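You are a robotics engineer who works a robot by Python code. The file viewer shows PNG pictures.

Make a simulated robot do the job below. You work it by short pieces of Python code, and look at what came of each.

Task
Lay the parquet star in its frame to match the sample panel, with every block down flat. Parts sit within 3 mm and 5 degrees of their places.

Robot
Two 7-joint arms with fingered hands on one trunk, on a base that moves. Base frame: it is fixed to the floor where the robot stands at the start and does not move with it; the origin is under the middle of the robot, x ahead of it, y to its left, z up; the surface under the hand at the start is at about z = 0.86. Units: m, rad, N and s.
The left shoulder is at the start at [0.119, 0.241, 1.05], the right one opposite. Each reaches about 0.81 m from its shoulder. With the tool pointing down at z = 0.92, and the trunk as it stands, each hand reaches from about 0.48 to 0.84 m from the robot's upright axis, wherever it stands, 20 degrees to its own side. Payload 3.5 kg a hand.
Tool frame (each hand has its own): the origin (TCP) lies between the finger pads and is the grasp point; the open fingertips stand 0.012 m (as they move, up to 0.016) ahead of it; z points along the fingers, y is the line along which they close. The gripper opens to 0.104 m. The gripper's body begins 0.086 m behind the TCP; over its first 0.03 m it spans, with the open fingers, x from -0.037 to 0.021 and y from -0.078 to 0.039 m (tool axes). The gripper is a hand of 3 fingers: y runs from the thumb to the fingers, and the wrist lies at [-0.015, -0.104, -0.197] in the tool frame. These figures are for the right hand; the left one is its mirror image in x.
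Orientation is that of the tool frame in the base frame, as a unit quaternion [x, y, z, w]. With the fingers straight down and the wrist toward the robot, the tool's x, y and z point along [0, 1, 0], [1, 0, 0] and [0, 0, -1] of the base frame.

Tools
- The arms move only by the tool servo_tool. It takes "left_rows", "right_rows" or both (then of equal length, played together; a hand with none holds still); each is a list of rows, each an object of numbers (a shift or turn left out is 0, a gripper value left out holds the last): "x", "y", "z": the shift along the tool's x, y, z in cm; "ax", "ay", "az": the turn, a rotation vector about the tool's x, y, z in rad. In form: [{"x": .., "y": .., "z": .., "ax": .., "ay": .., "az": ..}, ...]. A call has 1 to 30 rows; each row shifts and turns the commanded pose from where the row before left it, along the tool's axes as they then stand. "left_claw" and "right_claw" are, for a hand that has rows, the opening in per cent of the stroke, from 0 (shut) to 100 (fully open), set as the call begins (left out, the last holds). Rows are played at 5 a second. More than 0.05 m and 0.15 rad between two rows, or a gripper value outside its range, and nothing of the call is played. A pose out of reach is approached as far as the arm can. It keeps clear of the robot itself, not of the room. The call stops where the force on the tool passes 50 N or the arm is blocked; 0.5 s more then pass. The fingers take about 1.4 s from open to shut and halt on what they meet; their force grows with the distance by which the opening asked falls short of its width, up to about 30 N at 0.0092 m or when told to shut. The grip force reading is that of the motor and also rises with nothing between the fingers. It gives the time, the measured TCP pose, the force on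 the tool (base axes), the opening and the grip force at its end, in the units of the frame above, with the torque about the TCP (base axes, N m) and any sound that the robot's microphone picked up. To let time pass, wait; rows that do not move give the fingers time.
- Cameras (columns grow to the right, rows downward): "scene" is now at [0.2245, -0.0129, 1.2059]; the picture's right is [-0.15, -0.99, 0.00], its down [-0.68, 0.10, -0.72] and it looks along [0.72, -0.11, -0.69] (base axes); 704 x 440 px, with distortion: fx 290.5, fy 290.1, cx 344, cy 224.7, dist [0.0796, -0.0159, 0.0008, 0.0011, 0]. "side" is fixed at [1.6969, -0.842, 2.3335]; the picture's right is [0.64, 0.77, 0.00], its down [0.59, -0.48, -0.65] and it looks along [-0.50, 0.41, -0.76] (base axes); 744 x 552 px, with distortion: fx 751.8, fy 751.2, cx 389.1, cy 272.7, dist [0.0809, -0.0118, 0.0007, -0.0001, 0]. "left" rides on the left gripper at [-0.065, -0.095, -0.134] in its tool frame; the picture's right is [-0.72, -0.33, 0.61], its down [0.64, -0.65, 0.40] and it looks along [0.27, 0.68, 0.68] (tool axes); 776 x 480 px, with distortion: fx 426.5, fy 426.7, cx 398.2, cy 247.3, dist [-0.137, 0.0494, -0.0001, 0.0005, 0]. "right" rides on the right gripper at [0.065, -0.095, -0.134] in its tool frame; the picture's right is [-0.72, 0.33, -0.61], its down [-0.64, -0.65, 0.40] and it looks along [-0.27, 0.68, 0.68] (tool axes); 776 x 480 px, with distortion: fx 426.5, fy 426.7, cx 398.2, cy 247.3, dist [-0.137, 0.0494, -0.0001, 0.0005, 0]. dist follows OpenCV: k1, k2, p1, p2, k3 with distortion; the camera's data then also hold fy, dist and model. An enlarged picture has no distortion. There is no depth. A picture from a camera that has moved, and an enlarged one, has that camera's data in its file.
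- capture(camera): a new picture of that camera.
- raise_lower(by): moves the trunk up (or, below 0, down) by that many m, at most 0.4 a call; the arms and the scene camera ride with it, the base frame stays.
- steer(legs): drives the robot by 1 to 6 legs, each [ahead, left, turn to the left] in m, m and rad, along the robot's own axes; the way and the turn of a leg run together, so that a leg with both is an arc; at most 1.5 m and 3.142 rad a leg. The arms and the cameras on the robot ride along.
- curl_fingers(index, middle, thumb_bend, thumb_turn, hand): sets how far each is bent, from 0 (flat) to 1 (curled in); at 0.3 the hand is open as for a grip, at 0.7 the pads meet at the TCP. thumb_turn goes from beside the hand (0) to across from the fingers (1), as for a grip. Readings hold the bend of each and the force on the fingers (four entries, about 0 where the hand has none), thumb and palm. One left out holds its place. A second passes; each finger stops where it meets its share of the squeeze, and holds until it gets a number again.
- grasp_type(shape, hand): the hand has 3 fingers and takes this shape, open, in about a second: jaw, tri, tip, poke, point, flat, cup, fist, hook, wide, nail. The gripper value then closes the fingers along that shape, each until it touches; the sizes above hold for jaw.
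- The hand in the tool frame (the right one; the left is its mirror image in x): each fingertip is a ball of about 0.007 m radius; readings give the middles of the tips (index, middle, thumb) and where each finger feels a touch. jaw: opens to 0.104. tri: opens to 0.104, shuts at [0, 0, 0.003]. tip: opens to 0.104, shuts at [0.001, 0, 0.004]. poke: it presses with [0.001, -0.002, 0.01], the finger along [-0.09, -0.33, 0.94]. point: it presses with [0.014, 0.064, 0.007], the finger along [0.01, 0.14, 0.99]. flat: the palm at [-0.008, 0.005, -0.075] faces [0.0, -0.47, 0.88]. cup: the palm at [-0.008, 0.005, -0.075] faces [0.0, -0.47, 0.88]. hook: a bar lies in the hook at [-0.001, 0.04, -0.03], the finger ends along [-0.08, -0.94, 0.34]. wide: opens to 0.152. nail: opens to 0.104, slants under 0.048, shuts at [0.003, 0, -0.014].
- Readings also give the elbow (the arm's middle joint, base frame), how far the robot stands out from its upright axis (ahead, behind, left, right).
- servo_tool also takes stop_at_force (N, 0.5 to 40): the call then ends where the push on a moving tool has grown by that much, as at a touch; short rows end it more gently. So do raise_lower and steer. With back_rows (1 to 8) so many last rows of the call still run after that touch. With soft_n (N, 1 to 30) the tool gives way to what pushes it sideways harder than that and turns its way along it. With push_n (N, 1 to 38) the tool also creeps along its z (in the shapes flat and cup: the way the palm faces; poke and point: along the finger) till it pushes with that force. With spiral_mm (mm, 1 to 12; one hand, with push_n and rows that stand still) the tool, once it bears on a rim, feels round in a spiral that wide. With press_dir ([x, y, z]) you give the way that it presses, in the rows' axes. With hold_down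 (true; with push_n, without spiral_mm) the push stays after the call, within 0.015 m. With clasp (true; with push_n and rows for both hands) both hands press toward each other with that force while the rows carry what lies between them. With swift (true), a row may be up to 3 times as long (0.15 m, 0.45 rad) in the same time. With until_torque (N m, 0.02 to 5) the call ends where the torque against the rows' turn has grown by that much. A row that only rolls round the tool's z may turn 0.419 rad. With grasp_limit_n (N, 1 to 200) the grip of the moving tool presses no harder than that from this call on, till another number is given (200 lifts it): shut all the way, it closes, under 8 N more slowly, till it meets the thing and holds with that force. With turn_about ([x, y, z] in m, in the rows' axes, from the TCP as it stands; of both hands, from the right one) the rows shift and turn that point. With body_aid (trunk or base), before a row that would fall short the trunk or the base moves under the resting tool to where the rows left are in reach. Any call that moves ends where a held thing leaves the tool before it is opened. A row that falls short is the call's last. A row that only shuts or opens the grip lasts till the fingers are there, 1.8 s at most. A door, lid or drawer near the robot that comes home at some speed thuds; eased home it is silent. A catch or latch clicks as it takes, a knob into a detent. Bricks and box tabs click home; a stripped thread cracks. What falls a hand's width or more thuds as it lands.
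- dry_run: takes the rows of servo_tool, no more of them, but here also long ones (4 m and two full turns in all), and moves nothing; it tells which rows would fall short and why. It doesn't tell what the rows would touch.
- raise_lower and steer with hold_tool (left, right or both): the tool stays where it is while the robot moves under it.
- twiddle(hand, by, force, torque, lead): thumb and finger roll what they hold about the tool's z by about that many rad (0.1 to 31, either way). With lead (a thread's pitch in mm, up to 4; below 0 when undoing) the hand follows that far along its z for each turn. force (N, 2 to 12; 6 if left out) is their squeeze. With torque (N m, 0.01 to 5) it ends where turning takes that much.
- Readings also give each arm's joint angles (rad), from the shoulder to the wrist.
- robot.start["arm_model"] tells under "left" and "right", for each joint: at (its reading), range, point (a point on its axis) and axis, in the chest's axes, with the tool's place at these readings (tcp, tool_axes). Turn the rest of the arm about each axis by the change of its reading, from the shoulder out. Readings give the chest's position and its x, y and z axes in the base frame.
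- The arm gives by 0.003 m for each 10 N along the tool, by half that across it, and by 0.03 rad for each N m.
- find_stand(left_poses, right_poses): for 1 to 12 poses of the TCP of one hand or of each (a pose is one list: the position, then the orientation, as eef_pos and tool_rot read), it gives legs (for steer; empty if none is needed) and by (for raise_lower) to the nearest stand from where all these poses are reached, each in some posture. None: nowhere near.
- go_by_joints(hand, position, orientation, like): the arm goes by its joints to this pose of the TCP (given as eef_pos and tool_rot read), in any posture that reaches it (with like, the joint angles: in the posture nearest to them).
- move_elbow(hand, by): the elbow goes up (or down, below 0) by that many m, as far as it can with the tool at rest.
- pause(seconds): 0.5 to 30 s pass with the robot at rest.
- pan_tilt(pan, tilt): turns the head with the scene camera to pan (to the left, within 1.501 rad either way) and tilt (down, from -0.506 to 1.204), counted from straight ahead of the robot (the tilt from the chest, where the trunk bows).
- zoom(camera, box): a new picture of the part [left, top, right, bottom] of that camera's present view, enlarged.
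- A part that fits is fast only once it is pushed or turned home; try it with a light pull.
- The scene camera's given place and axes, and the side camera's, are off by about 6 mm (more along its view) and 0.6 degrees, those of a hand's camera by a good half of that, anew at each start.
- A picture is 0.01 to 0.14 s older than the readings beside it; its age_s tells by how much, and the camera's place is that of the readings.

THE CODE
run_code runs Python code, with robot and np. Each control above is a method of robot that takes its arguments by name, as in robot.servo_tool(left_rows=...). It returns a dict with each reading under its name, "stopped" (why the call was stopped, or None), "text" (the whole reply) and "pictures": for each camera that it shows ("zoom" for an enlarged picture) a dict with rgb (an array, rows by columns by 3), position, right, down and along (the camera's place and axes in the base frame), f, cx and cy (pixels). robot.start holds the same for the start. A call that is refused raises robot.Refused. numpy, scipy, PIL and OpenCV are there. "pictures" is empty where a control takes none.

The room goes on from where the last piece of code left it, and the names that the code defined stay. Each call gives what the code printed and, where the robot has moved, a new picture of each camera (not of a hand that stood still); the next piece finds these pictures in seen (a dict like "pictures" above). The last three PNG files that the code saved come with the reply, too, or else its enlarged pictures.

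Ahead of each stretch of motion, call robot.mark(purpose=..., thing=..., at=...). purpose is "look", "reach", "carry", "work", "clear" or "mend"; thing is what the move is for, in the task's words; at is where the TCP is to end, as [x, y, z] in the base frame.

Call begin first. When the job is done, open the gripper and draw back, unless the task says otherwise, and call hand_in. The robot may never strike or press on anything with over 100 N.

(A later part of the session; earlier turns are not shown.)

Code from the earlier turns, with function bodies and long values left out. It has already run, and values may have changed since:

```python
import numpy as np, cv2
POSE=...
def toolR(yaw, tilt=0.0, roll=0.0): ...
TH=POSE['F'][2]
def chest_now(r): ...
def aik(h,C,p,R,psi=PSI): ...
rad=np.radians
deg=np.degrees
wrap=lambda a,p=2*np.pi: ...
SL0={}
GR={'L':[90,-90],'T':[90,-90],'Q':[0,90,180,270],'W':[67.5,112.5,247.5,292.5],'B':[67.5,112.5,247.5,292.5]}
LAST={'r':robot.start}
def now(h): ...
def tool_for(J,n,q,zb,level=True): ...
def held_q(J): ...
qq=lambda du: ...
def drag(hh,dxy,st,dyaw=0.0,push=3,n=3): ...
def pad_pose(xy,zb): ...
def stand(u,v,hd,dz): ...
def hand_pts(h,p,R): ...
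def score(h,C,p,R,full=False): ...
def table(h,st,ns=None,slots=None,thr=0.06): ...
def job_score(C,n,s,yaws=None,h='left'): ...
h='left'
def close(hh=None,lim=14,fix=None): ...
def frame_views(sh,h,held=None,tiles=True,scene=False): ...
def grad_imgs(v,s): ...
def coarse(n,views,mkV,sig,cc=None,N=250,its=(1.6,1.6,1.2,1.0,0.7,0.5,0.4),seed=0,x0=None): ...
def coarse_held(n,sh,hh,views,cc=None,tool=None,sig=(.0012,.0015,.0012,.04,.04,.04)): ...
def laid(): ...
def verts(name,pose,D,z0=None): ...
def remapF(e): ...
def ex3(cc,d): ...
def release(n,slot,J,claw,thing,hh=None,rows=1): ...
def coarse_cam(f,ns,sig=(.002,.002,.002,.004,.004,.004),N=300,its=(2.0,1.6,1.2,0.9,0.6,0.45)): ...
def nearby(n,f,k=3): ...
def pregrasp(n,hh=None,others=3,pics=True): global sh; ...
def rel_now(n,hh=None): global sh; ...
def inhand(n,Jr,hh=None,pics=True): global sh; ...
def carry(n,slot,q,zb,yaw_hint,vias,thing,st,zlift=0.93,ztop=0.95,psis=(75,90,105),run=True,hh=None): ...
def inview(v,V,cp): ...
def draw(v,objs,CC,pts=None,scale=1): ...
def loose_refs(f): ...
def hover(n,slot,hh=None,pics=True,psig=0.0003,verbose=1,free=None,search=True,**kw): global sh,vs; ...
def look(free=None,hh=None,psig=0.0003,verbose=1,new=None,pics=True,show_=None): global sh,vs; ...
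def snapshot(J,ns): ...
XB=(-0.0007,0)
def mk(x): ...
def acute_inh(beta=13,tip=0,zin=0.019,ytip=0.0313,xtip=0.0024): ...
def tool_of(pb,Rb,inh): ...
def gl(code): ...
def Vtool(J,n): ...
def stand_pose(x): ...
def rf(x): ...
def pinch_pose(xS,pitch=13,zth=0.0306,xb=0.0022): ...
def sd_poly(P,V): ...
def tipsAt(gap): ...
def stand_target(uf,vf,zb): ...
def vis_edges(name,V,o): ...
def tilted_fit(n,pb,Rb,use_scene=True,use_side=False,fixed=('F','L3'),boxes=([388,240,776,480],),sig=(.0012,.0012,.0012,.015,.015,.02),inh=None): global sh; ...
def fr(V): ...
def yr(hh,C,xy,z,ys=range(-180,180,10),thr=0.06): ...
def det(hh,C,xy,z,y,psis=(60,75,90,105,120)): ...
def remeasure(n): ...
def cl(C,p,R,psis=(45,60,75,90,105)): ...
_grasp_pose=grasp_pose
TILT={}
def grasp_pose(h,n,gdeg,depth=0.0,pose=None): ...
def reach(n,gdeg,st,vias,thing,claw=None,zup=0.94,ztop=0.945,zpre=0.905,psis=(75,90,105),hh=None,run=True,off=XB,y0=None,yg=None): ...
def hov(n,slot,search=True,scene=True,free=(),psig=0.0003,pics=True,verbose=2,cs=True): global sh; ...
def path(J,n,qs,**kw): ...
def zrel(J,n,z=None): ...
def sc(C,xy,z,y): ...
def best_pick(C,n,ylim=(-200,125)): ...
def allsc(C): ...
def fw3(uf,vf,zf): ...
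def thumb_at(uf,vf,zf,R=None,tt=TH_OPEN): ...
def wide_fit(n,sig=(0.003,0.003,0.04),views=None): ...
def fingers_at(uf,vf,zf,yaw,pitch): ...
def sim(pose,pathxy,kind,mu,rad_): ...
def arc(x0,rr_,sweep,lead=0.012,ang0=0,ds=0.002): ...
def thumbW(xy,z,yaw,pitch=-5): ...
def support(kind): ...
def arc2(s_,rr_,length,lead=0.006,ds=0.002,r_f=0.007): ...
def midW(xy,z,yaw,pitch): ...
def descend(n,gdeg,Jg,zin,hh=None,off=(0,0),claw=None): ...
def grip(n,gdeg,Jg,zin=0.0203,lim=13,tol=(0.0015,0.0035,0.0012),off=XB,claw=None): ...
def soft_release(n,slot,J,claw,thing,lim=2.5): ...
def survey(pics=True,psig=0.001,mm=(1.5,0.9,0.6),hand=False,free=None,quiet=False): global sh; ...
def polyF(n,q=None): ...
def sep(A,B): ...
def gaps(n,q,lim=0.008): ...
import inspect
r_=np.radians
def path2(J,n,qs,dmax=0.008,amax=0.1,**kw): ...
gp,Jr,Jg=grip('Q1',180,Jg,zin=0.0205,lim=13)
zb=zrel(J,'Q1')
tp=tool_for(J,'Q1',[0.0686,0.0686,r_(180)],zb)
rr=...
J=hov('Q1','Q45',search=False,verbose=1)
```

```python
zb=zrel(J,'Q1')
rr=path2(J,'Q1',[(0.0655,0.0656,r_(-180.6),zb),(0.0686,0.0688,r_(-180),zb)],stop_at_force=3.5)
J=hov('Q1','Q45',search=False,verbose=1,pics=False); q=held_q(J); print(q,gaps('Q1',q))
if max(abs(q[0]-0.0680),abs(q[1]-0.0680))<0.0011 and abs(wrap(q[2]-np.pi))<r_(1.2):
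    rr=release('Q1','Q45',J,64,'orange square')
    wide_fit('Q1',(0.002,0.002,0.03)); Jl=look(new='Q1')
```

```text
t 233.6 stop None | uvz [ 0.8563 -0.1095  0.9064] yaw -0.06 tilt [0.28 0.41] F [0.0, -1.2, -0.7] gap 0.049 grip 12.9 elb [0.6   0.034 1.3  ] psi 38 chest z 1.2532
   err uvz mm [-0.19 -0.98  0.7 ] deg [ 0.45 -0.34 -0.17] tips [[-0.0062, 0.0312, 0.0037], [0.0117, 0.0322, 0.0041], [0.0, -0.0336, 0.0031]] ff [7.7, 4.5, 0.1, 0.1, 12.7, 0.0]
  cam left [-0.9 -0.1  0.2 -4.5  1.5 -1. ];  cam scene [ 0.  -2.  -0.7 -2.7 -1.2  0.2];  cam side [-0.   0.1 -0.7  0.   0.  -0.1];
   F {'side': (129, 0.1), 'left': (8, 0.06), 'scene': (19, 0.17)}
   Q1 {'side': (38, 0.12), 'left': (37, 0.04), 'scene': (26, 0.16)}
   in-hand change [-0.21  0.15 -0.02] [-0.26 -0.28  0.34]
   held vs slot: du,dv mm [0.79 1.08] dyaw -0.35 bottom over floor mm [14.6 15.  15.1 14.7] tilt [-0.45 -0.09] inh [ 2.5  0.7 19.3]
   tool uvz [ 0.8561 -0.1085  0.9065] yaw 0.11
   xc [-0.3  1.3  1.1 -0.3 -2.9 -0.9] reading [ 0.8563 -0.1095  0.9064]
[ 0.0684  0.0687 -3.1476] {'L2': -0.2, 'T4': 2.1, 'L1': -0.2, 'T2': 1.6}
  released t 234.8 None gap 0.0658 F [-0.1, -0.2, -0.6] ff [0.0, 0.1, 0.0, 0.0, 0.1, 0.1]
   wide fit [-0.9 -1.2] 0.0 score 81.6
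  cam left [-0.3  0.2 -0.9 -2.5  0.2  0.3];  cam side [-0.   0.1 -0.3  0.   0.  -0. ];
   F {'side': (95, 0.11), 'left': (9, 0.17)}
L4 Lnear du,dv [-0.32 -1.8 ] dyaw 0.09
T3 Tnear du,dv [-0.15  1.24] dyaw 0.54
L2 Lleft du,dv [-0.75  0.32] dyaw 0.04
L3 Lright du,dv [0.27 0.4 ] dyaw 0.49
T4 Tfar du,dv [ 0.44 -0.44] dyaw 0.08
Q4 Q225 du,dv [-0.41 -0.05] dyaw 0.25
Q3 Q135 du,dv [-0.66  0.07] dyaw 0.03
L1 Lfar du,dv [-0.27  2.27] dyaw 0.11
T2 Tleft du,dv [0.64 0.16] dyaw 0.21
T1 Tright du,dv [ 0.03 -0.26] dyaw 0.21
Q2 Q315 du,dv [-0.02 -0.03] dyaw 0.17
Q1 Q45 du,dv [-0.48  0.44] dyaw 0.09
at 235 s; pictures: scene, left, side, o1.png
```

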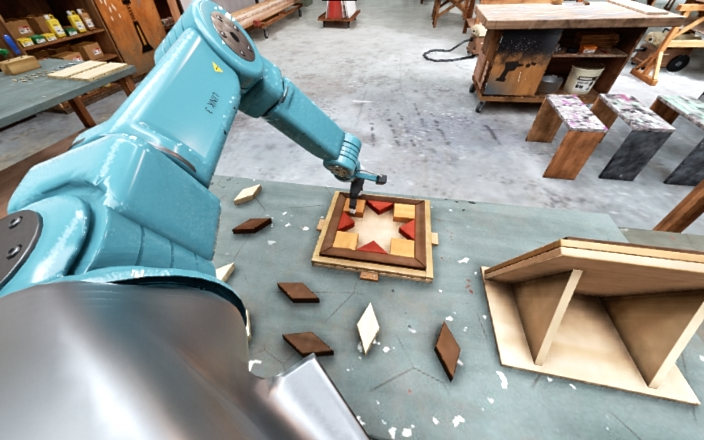

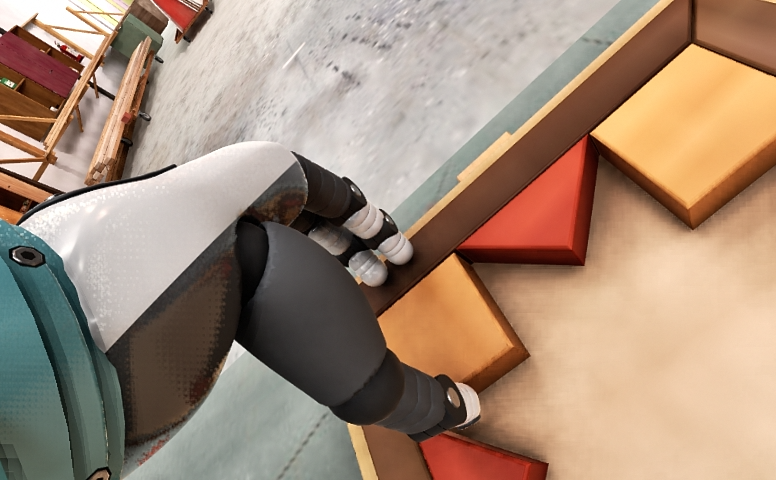

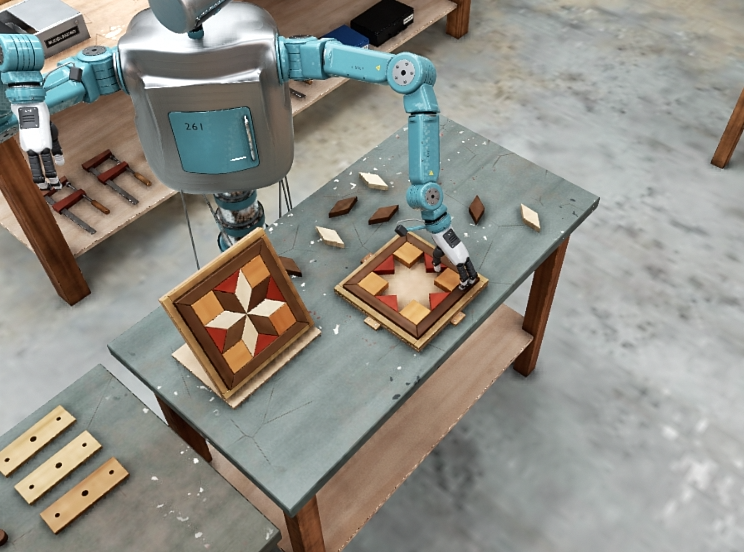

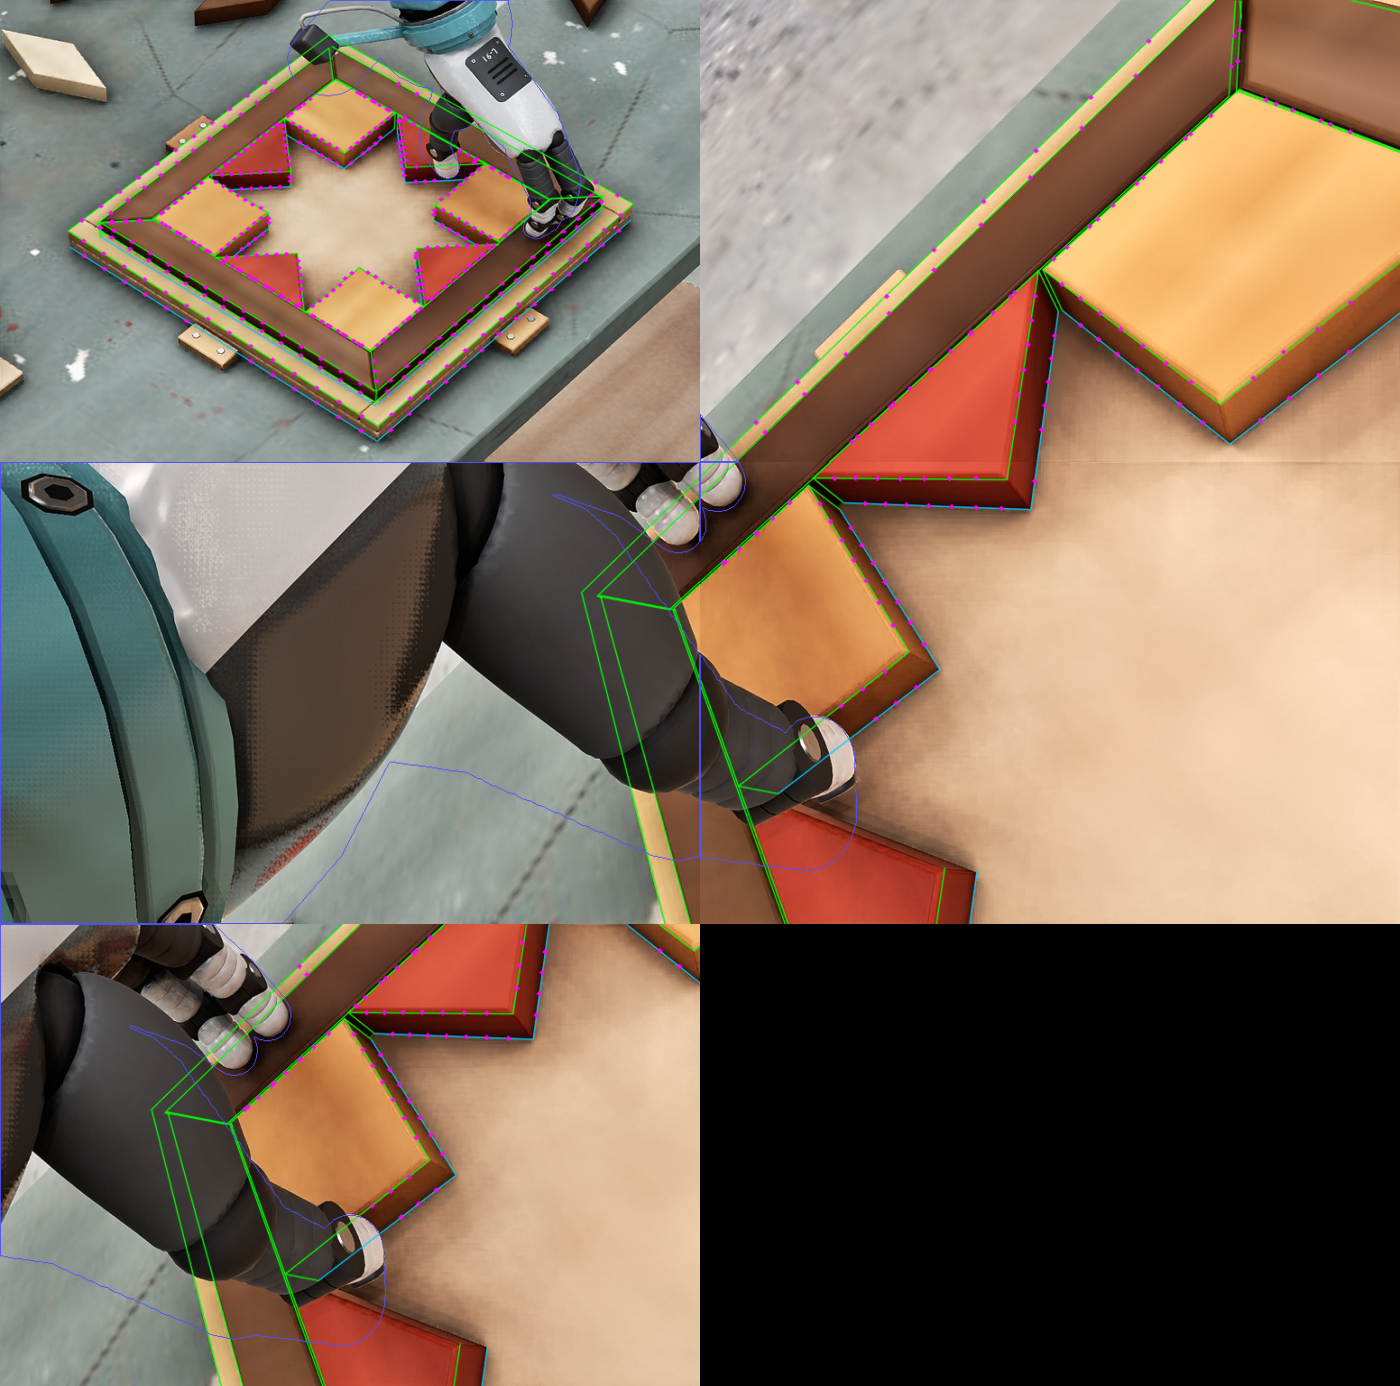

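```python
print(polyF('W1',SL0['W67'])*1000)
DS=['B22','W67','B112','W157','B202','W247','B292','W337']
for s in DS:
    q=SL0[s].copy(); ax=np.array([np.cos(q[2]),np.sin(q[2])]); nx=np.array([-ax[1],ax[0]])
    g=gaps('W1',q,0.004)
    # farthest out
    best=None
    for lat in np.arange(-0.0015,0.00151,0.0001):
        for r__ in np.arange(0,0.005,0.0001):
            qq=np.r_[q[:2]+ax*r__+nx*lat,q[2]]
            if min(sep(polyF('W1',qq),polyF(m)) for m in g)<0: break
        if best is None or r__>best[0]: best=(r__,lat)
    print(s,g,'out/lat mm',np.round(np.array(best)*1000,2))
print('between diamonds',sep(polyF('W1',SL0['W67']),polyF('W1',SL0['B22']))*1000)
```

```text
[[39.2814 94.8336]
 [ 0.3187 55.871 ]
 [ 0.3187  0.7695]
 [39.2814 39.7321]]
B22 {'T4': 1.3, 'L1': 0.8, 'Q1': 1.1} out/lat mm [1.2 0.7]
W67 {'L2': 1.4, 'T2': 0.3, 'Q1': 0.2} out/lat mm [0.7 0.1]
B112 {'L2': 1.4, 'Q3': 1.3, 'T2': 1.2} out/lat mm [1.8 0.5]
W157 {'L4': 1.5, 'T3': -0.2, 'Q3': 0.7} out/lat mm [ 0.7 -0.5]
B202 {'L4': 1.4, 'T3': 1.4, 'Q4': 0.6} out/lat mm [ 1.5 -0.1]
W247 {'L3': 1.0, 'Q4': 1.0, 'T1': 0.9} out/lat mm [ 1.4 -0.5]
B292 {'L3': 0.4, 'T1': 0.8, 'Q2': 0.6} out/lat mm [0.6 0.3]
W337 {'T4': 0.7, 'L1': 0.9, 'Q2': 0.6} out/lat mm [ 1.1 -0.2]
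between diamonds 0.6374364316333013
at 235 s; pictures: none, as the robot has not moved
```

```python
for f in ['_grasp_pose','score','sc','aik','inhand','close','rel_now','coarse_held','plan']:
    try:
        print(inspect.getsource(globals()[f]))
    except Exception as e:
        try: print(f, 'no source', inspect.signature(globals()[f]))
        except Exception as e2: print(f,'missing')
print(XB,TILT)
for g_ in (67.5,112.5):
    p,R,w=_grasp_pose(h,'W1',g_); print(g_,(R.T@(np.r_[POSE['W1'][:2],p[2]]-p)*1000).round(2),w,p[2])
C=chest_now(LAST['r'])
def sc2(C,xy,z,y,psis=range(0,135,10)):
    a=aik(h,C,np.r_[xy,z],toolR(TH+rad(y)),psi=np.radians(list(psis)))
    if a is None: return None
    mg=a[1]; return ' '.join('%d:%.1f'%(p,m) for p,m in zip(psis,mg) if m>0.05)+' d%.2f'%a[4]
for n in ['W1','W2','W3','W4','B1','B2','B3','B4']:
    for g_ in GR[n[0]]:
        y=deg(wrap(POSE[n][2]+rad(g_)-TH)); print(n,g_,round(y),sc2(C,POSE[n][:2],0.882,y))
```

```text
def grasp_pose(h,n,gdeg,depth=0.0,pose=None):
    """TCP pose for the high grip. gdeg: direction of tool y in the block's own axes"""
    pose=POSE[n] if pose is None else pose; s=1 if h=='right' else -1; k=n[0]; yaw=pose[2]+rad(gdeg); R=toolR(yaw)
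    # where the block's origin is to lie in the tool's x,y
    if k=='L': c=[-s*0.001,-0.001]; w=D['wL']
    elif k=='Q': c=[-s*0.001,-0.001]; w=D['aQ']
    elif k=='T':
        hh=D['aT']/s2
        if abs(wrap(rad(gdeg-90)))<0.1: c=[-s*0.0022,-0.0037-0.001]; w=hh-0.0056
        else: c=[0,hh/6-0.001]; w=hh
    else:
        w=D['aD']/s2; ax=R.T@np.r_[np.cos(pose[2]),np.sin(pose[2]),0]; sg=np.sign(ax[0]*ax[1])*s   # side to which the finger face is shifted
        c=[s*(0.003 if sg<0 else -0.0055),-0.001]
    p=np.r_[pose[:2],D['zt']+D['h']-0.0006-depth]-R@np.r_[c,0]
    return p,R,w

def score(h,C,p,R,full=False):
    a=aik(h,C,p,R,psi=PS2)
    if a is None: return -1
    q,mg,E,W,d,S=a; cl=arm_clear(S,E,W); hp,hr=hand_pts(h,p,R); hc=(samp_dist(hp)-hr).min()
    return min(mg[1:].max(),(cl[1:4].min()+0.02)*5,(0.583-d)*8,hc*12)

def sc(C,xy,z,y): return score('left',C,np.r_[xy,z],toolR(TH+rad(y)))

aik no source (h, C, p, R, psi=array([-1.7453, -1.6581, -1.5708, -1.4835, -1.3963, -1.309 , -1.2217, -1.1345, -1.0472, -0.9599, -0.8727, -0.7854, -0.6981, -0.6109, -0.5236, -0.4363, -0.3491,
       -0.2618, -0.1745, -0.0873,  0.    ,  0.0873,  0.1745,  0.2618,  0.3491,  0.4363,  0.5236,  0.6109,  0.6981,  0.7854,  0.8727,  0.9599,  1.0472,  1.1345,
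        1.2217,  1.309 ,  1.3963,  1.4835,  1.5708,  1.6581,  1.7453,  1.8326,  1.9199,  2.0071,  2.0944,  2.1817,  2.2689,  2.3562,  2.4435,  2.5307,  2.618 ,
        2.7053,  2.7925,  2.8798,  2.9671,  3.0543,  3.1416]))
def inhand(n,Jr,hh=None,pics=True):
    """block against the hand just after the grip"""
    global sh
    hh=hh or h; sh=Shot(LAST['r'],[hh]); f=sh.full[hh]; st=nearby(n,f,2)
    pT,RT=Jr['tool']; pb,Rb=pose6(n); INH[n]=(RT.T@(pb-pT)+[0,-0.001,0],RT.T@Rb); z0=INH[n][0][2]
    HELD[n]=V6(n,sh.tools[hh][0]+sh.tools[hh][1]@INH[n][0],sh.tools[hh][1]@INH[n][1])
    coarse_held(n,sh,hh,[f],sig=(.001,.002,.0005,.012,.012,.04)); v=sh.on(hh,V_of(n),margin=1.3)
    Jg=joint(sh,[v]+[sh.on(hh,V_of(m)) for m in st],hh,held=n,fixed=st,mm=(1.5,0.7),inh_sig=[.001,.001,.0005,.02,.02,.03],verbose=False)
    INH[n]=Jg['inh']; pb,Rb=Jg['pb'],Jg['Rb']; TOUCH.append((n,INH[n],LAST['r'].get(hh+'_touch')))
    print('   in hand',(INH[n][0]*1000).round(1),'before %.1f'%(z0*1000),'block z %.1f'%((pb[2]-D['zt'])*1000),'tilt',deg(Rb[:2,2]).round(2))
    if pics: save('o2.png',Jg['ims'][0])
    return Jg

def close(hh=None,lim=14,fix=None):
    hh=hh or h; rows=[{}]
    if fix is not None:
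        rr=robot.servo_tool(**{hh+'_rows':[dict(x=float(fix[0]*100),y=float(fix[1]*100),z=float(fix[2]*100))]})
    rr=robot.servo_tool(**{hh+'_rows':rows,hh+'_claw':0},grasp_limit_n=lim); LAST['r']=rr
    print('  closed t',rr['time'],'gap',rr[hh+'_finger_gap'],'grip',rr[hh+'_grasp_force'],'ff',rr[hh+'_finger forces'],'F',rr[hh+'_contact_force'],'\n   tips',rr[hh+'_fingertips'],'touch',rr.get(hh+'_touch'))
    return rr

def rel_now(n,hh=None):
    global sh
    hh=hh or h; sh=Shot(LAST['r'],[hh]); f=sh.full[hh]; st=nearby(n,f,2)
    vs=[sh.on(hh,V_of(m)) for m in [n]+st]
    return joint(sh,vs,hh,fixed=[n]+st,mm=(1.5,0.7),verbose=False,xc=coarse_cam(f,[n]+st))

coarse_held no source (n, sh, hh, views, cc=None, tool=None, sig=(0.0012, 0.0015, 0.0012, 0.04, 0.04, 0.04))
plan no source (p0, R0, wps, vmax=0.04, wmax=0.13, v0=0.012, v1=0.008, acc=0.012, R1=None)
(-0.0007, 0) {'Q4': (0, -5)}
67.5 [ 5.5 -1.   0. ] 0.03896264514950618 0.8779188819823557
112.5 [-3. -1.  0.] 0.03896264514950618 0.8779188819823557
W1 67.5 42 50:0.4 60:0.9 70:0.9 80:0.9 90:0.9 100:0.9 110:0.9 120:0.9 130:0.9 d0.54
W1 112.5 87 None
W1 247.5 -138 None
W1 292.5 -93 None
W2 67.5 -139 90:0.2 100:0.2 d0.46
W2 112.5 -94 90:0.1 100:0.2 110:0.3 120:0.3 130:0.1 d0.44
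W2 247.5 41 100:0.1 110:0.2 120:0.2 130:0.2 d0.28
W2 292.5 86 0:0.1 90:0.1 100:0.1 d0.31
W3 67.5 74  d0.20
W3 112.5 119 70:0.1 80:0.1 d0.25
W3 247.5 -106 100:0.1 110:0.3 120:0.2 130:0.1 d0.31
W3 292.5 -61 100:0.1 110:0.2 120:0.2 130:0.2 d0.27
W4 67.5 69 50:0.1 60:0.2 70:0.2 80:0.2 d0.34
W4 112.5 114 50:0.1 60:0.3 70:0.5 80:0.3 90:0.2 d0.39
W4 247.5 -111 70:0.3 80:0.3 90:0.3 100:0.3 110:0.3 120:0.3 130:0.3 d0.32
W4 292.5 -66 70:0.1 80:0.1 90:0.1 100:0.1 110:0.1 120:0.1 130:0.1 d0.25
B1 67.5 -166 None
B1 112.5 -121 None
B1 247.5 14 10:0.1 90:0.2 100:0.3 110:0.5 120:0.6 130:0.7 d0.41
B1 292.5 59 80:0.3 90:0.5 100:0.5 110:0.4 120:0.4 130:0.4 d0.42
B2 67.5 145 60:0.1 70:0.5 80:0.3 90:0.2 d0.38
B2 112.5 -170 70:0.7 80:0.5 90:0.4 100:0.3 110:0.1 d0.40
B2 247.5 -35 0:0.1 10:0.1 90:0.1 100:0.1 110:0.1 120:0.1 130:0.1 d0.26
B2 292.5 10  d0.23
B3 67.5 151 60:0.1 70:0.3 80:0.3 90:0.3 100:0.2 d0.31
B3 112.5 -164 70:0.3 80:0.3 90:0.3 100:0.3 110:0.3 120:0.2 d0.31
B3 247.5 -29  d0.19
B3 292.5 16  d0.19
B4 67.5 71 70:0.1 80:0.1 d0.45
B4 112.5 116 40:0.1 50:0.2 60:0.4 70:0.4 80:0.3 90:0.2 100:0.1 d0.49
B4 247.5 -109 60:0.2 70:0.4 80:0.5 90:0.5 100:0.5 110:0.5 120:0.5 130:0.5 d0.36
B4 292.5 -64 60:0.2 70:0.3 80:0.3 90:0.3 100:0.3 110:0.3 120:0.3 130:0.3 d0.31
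at 235 s; pictures: none, as the robot has not moved
```

```python
st=Jl['tool']
rr=reach('B1',292.5,st,[(0.81,0.02,0.955,30)],'brown diamond',claw=52,off=(0,0),psis=(40,60,75,90,105))
if rr: Jg=pregrasp('B1')
```

```text
13 rows; hand-sample 0.263; reach 0.399..0.469 margin [-1.98 -1.83 -0.9   0.24  0.37] arm clear [0.301 0.301 0.265 0.216 0.166]
   grip yaw 58.7
t 237.9 stop None | uvz [0.7469 0.1519 0.9003] yaw 58.62 tilt [ 0.56 -0.57] F [0.5, 0.0, -1.3] gap 0.054 grip 0.1 elb [0.534 0.162 1.318] psi 38 chest z 1.2531
   err uvz mm [ 1.56 -0.58 -4.66] deg [-0.73 -0.32 -0.04] tips [[-0.0064, 0.0355, 0.0039], [0.0107, 0.0337, 0.0044], [0.0001, -0.0356, 0.0025]] ff [0.0, 0.0, 0.1, 0.1, 0.0, 0.0]
  cam left [-0.5 -1.  -2.3 -0.8  1.8  0.9];
   W1 {'left': (46, 0.24)}
   B1 {'left': (27, 0.05)}
   B1 coarse [-0.6 -1.1 -1.7 -2.2  3.2  0. ] moved [-0.09 -0.11] 0.02 tool [0.7473 0.1506 0.9024] cam [0.7469 0.1519 0.9003] eef [0.7487 0.1536 0.9015]
at 238 s; pictures: scene, left, side, o1.png
```

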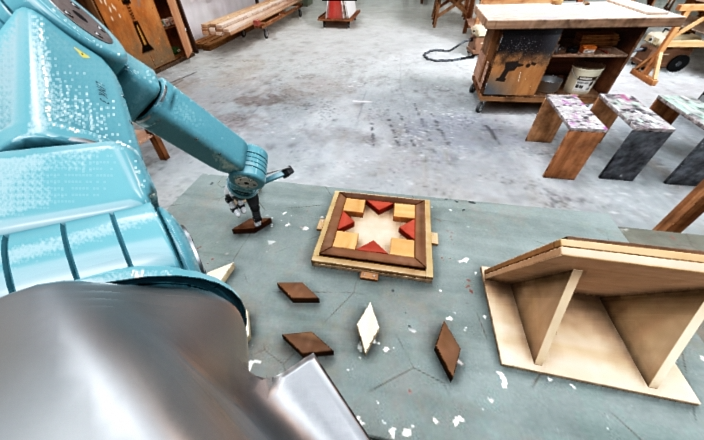

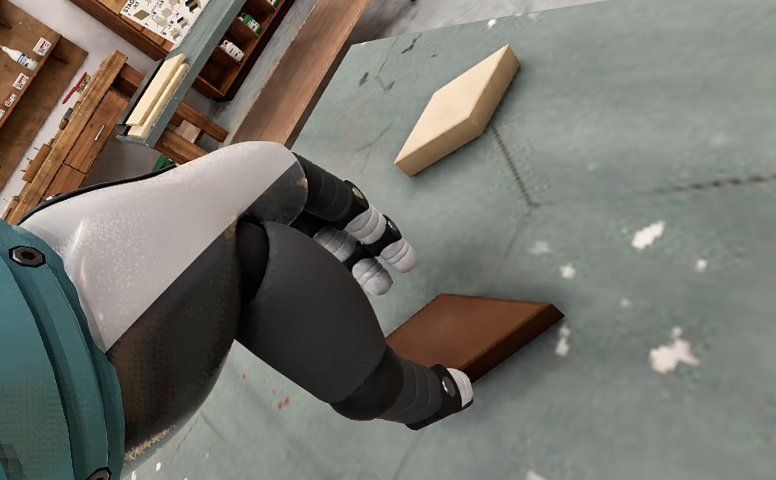

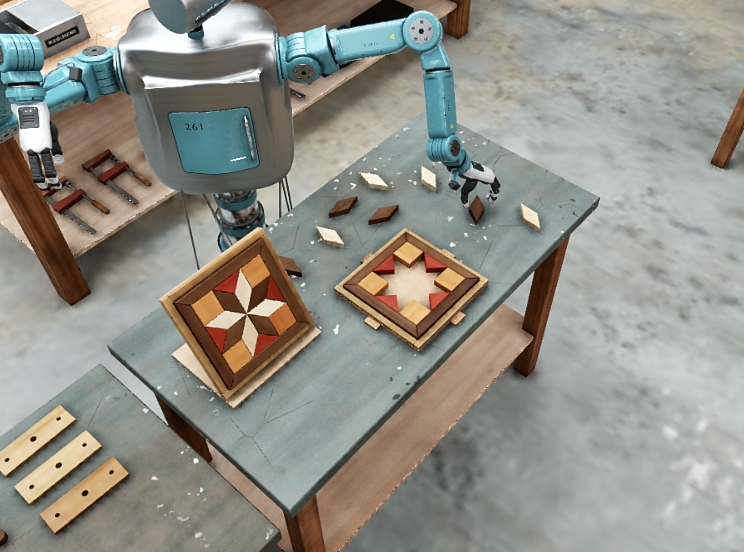

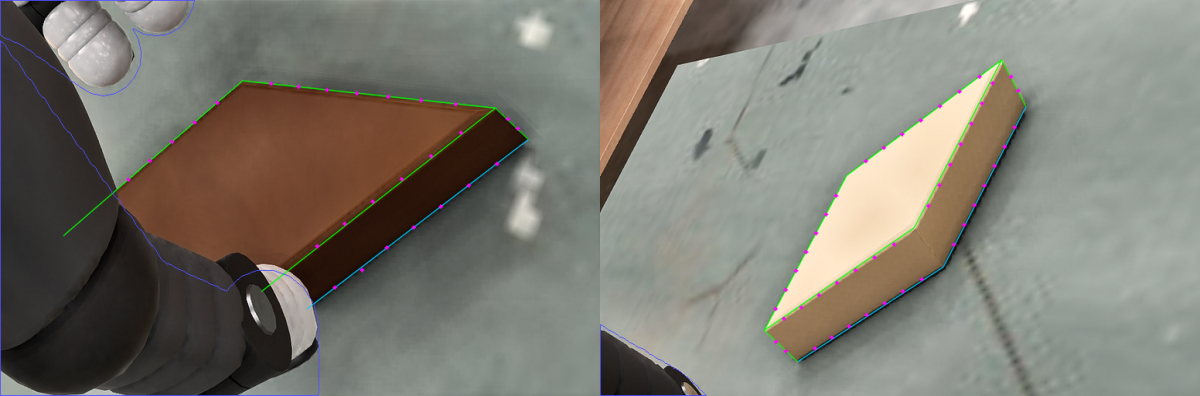

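```python
gp,Jr,Jg=grip('B1',292.5,Jg,zin=0.0203,lim=13,off=(0,0))
```

```text
t 239.1 stop None | uvz [0.7447 0.1538 0.881 ] yaw 58.67 tilt [-0.26  0.23] F [-0.7, -0.3, -0.6] gap 0.054 grip 0.0 elb [0.532 0.169 1.297] psi 41 chest z 1.2531
   err uvz mm [-0.58  1.38  0.37] deg [ 0.32  0.12 -0.02] tips [[-0.0064, 0.0355, 0.0039], [0.0107, 0.0337, 0.0044], [0.0001, -0.0356, 0.0025]] ff [0.0, 0.0, 0.0, 0.1, 0.0, 0.1]
   at grip: off in tool xyz mm [-0.24 -0.27 -0.81] yaw -0.12
  closed t 240.4 gap 0.0328 grip 13.3 ff [5.9, 3.0, 0.1, 0.0, 8.8, 0.0] F [-0.1, -0.4, -0.7] 
   tips [[-0.0062, 0.0217, 0.0034], [0.0114, 0.0231, 0.0046], [-0.0001, -0.0272, 0.0028]] touch [[-0.0059, 0.0167, 0.0046], [0.0105, 0.0173, 0.0044], [0.0001, -0.0218, 0.0036]]
   coarse [-0.1  1.3  0.5] [0.2 0.7 0.3] score 16.4
   in hand [-2.5 -0.8 21.7] before 21.1 block z -0.4 tilt [0.67 0.6 ]
at 240 s; pictures: scene, left, side, o2.png
```

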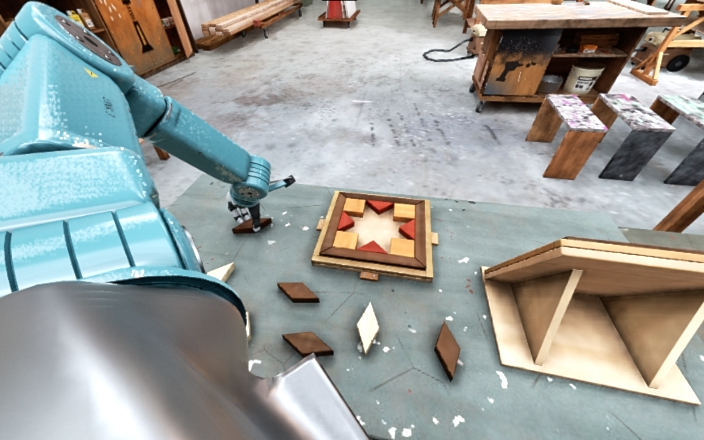

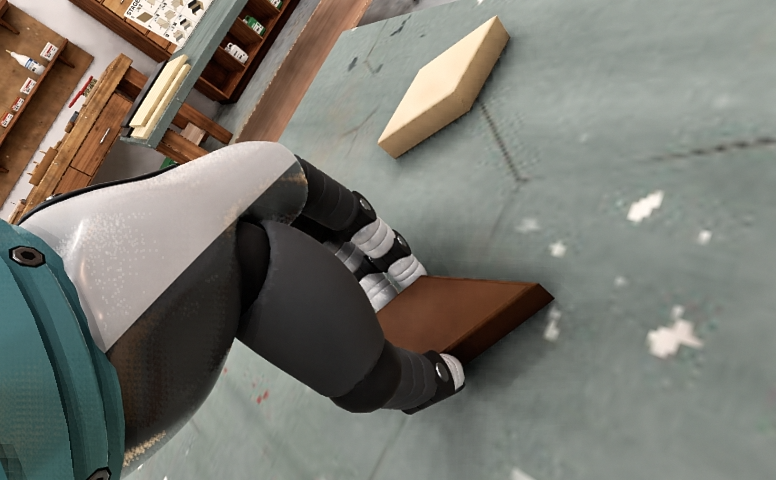

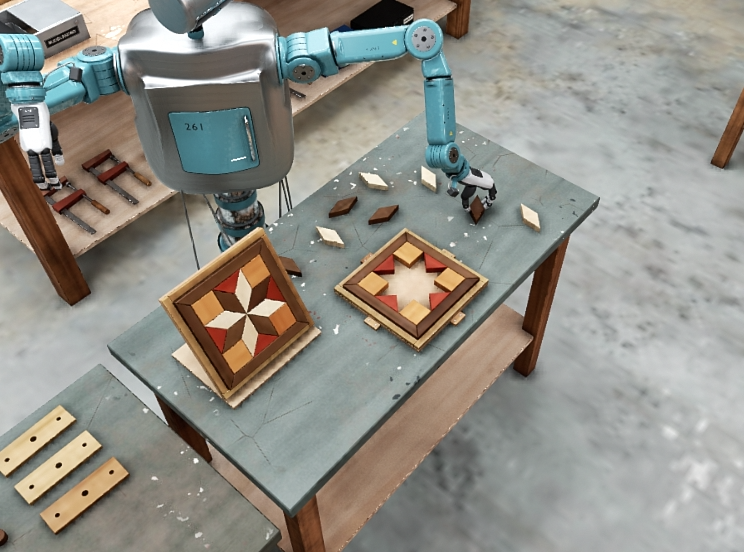

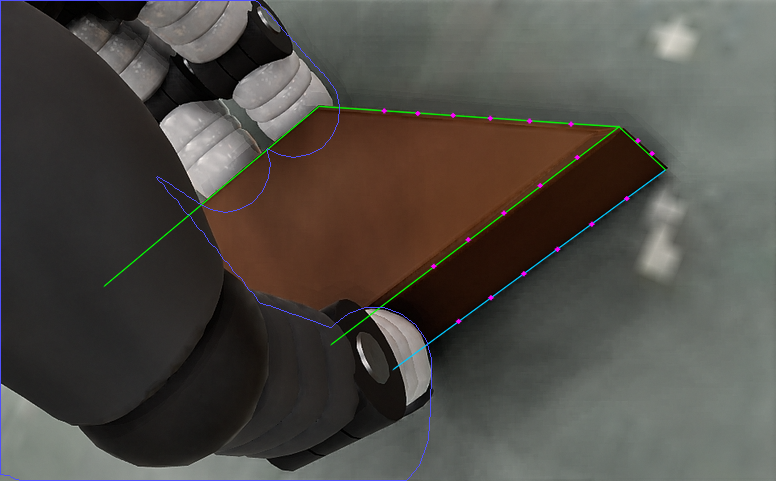

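```python
rr=robot.servo_tool(left_rows=[dict(z=0.25)]); LAST['r']=rr
print(rr['time'],rr['left_contact_force'],rr['left_finger forces'],rr['left_grasp_force'],rr['left_fingertips'],rr.get('left_touch'))
Jr=rel_now('B1'); Jg=inhand('B1',Jr)
```

```text
240.9 [0.9, 0.3, 3.9] [8.4, 5.5, 0.0, 0.0, 13.1, 0.0] 12.7 [[-0.0062, 0.0217, 0.0034], [0.0108, 0.0219, 0.0043], [-0.0001, -0.0272, 0.0028]] [[-0.0052, 0.0176, 0.0038], [0.0107, 0.0165, 0.0038], [-0.0005, -0.0218, 0.0032]]
   coarse [ 0.9 -0.7 -0.3] [-0.2 -0.4 -0.8] score 15.6
   in hand [-2.8 -1.2 19.6] before 19.9 block z -2.0 tilt [-0.13  0.9 ]
at 241 s; pictures: scene, side, o2.png
```

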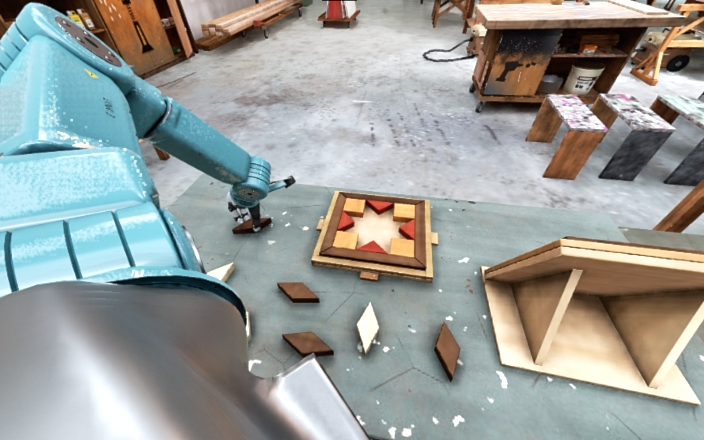

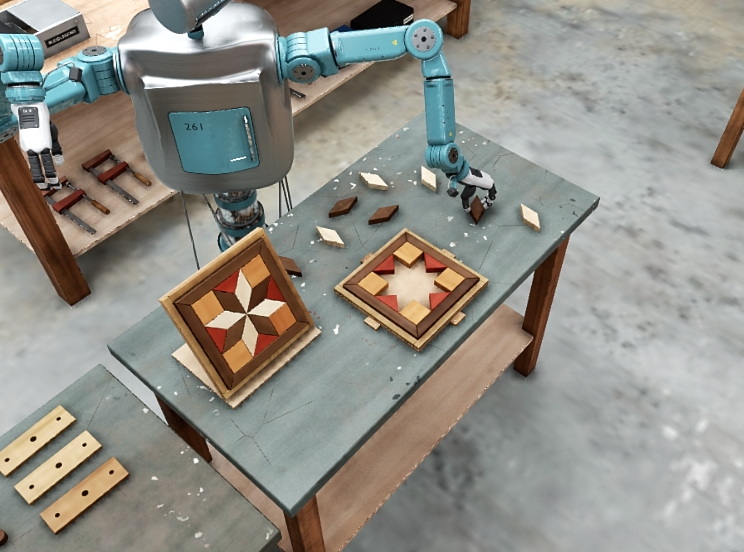

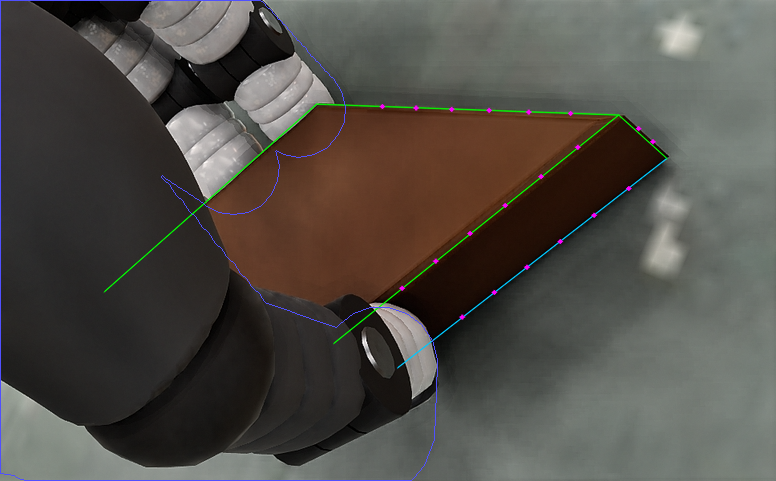

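```python
from scipy.optimize import minimize
def notch(n,slot,yaw=None):
    """pose pushed home against the square and the triangle"""
    q=SL0[slot].copy()
    if yaw is not None: q[2]=yaw
    ax=np.array([np.cos(SL0[slot][2]),np.sin(SL0[slot][2])]); nx=np.array([-ax[1],ax[0]])
    out=[m for m in gaps(n,q,0.004) if m[0] in 'QT']; Ps=[polyF(m) for m in out]; best=None
    for lat in np.arange(-0.0015,0.00151,0.0001):
        lo,hi=-0.005,0.005
        for _ in range(12):
            mid=(lo+hi)/2; A=polyF(n,np.r_[q[:2]+ax*mid+nx*lat,q[2]])
            if min(sep(A,P) for P in Ps)<0: hi=mid
            else: lo=mid
        if best is None or lo>best[0]: best=(lo,lat)
    return np.r_[q[:2]+ax*best[0]+nx*best[1],q[2]],ax,nx,best
def near_yaw(y,ref,per=np.pi): return ref+(y-ref+per/2)%per-per/2
qf,ax,nx,b=notch('B1','B292'); print(qf,b)
qh=np.r_[qf[:2]-ax*0.009,qf[2]]; print(gaps('B1',qh))
st=now(h)
rr=carry('B1','B292',qh,0.027,45,[(0.775,-0.03,0.955,52)],'brown diamond',st,psis=(40,60,75,90,105))
if rr:
    J=hov('B1','B292',verbose=1); print(held_q(J),gaps('B1',held_q(J)))
```

```text
[ 0.0204 -0.0495  5.1051] (0.0017578124999999998, np.float64(-9.99999999999994e-05))
{'L3': 7.0, 'T1': 3.5, 'Q2': 3.4}
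15 rows; hand-sample 0.143; reach 0.394..0.492 margin [-0.55 -1.99 -0.42  0.26  0.13] arm clear [0.132 0.132 0.132 0.132 0.132]
t 244.6 stop None | uvz [ 0.8054 -0.2119  0.9171] yaw 44.23 tilt [-0.78  0.29] F [-0.6, -0.5, 0.4] gap 0.0319 grip 13.5 elb [ 0.567 -0.04   1.093] psi 125 chest z 1.2535
   err uvz mm [ 1.29  1.32 -1.84] deg [-0.03  0.08  0.27] tips [[-0.0062, 0.0217, 0.0034], [0.0108, 0.0219, 0.0043], [-0.0001, -0.0272, 0.0028]] ff [7.9, 5.1, 0.1, 0.0, 12.8, 0.0]
   coarse [ 0.2 -0.1  0. ] [-0.5  0.4  1. ] score 17.3
  cam left [ 0.3 -0.9  0.5 -1.7  3.8 -0.9];  cam side [-0.1  0.  -0.6  0.   0.1 -0.2];
   F {'side': (168, 0.11), 'left': (20, 0.32)}
   B1 {'side': (44, 0.07), 'left': (38, 0.08)}
   in-hand change [-0.34  0.06  0.48] [ 0.01 -0.9   0.31]
   held vs slot: du,dv mm [-0.67  7.4 ] dyaw -1.06 bottom over floor mm [23.6 23.8 24.4 24.1] tilt [-0.55  0.28] inh [-2.8 -1.2 20.2]
   tool uvz [ 0.8063 -0.2124  0.9165] yaw 44.24
   xc [ 1.1  0.1 -0.1  1.1 -0.7 -2.4] reading [ 0.8054 -0.2119  0.9171]
[ 0.0191 -0.0404  1.945 ] {'L3': 7.4, 'T1': 4.7, 'Q2': 1.2}
at 245 s; pictures: scene, left, side, o1.png
```

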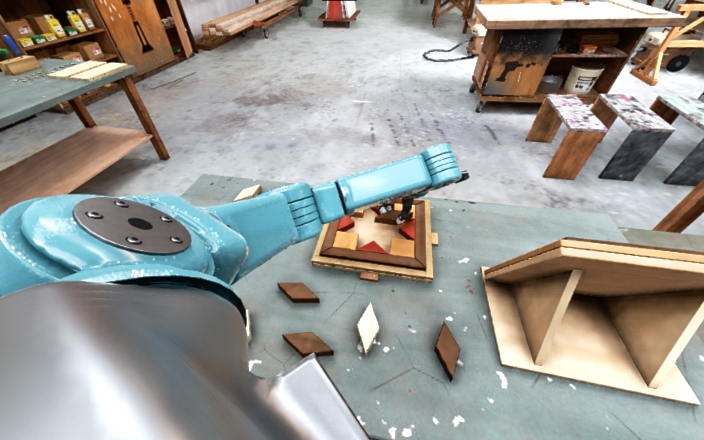

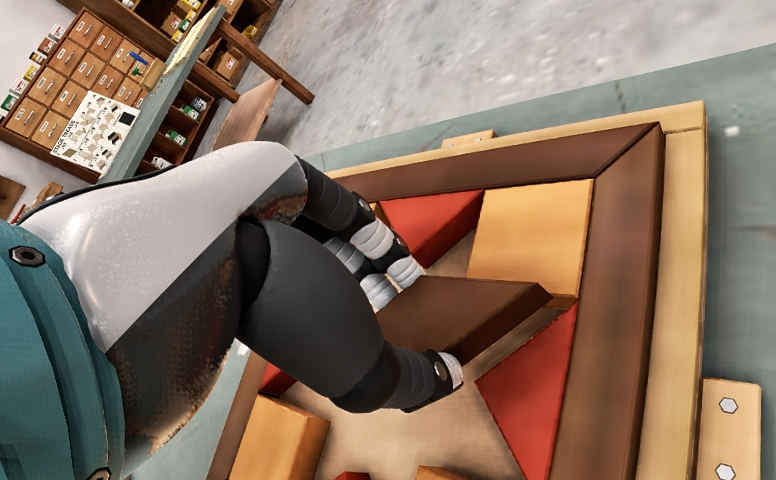

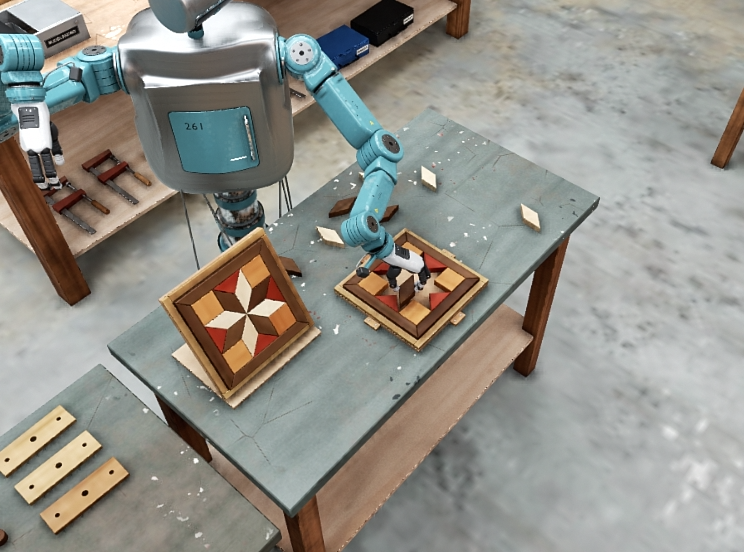

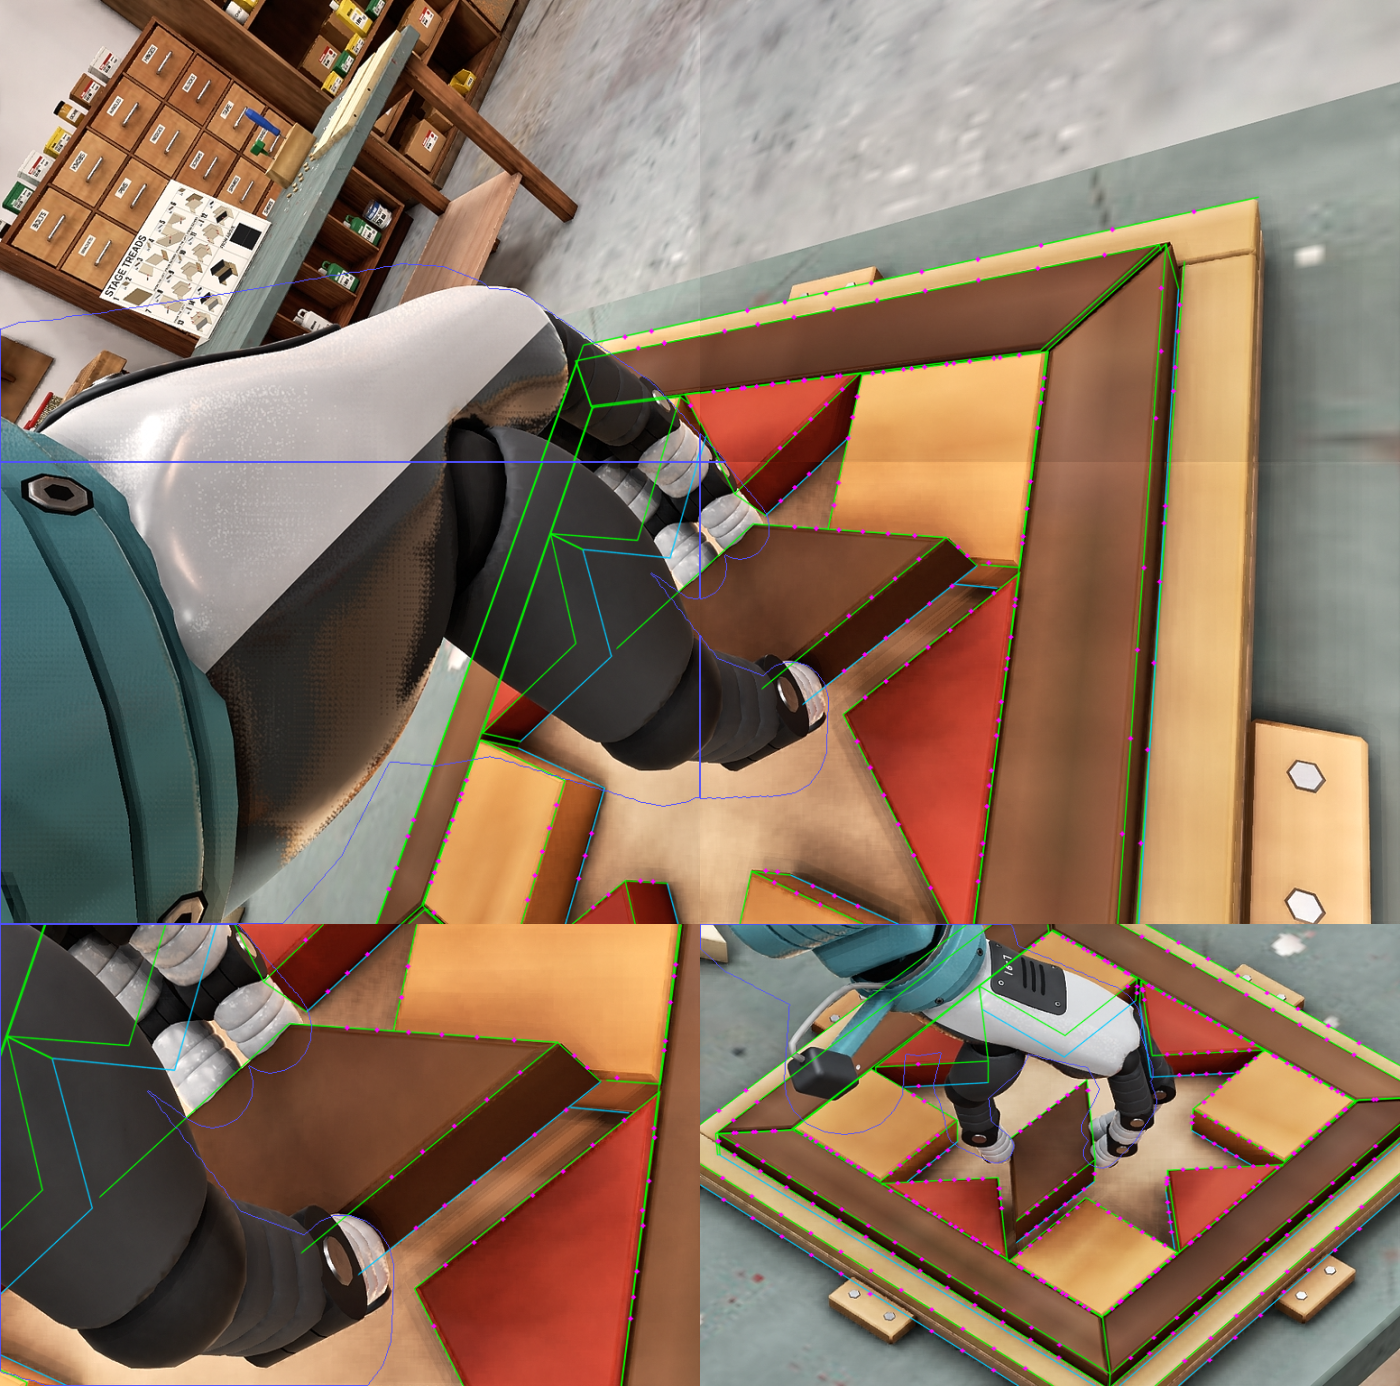

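```python
def lay_path(J,n,qh,qf,thing,over=0.0003,ax=None,mid=None,zb=None,force=3.5):
    q0=held_q(J); zb=zb or zrel(J,n); yh=near_yaw(qh[2],q0[2]); yf=near_yaw(qf[2],q0[2]); pf=qf[:2]+(ax*over if ax is not None else 0)
    tp=tool_for(J,n,[pf[0],pf[1],yf],zb); robot.mark(purpose='carry',thing=thing,at=[float(x) for x in tp[0]])
    qs=[(qh[0],qh[1],yh,0.0228),(qh[0],qh[1],yh,zb)]+[(m[0],m[1],near_yaw(m[2],q0[2]),zb) for m in (mid or [])]+[(pf[0],pf[1],yf,zb)]
    return path2(J,n,qs,dmax=0.005,stop_at_force=force)
def vs_notch(J,n,qf,ax,nx):
    q=held_q(J); d=q[:2]-qf[:2]; e=(d@ax*1000,d@nx*1000,deg(near_yaw(q[2],qf[2])-qf[2])); print('   vs notch: along %.2f across %.2f yaw %.2f'%e,gaps(n,q,0.005)); return np.array(e)
rr=lay_path(J,'B1',qh,qf,'brown diamond',ax=ax)
J=hov('B1','B292',search=False,verbose=1); e=vs_notch(J,'B1',qf,ax,nx)
```

```text
t 246.1 stop None | uvz [ 0.806  -0.2205  0.9055] yaw 45.30 tilt [-0.72  1.  ] F [0.6, 0.8, 0.2] gap 0.0319 grip 12.9 elb [ 0.565 -0.057  1.09 ] psi 127 chest z 1.2535
   err uvz mm [-1.87  1.32 -0.25] deg [0.43 0.04 0.01] tips [[-0.0062, 0.0217, 0.0034], [0.0108, 0.0219, 0.0043], [0.0016, -0.027, 0.0028]] ff [8.2, 5.2, 0.1, 0.0, 12.6, 0.1]
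  cam left [ 0.  -2.2  0.  -4.5  2.2 -1.2];  cam side [-0.1  0.1 -0.5  0.   0.1 -0.1];
   F {'side': (172, 0.11), 'left': (26, 0.15)}
   B1 {'side': (28, 0.03), 'left': (25, 0.04)}
   in-hand change [ 0.34  0.11 -0.03] [-0.19  0.21  0.24]
   held vs slot: du,dv mm [ 0.03 -0.64] dyaw -0.08 bottom over floor mm [13.8 13.3 12.9 13.3] tilt [ 0.13 -0.51] inh [-2.4 -1.1 20.2]
   tool uvz [ 0.8074 -0.2209  0.9058] yaw 45.46
   xc [ 0.8 -0.5 -0.1  2.1 -1.   0.1] reading [ 0.806  -0.2205  0.9055]
   vs notch: along -1.15 across -0.12 yaw -0.08 {'L3': -0.3, 'T1': 0.3, 'Q2': 0.5}
at 246 s; pictures: scene, left, side, o1.png
```

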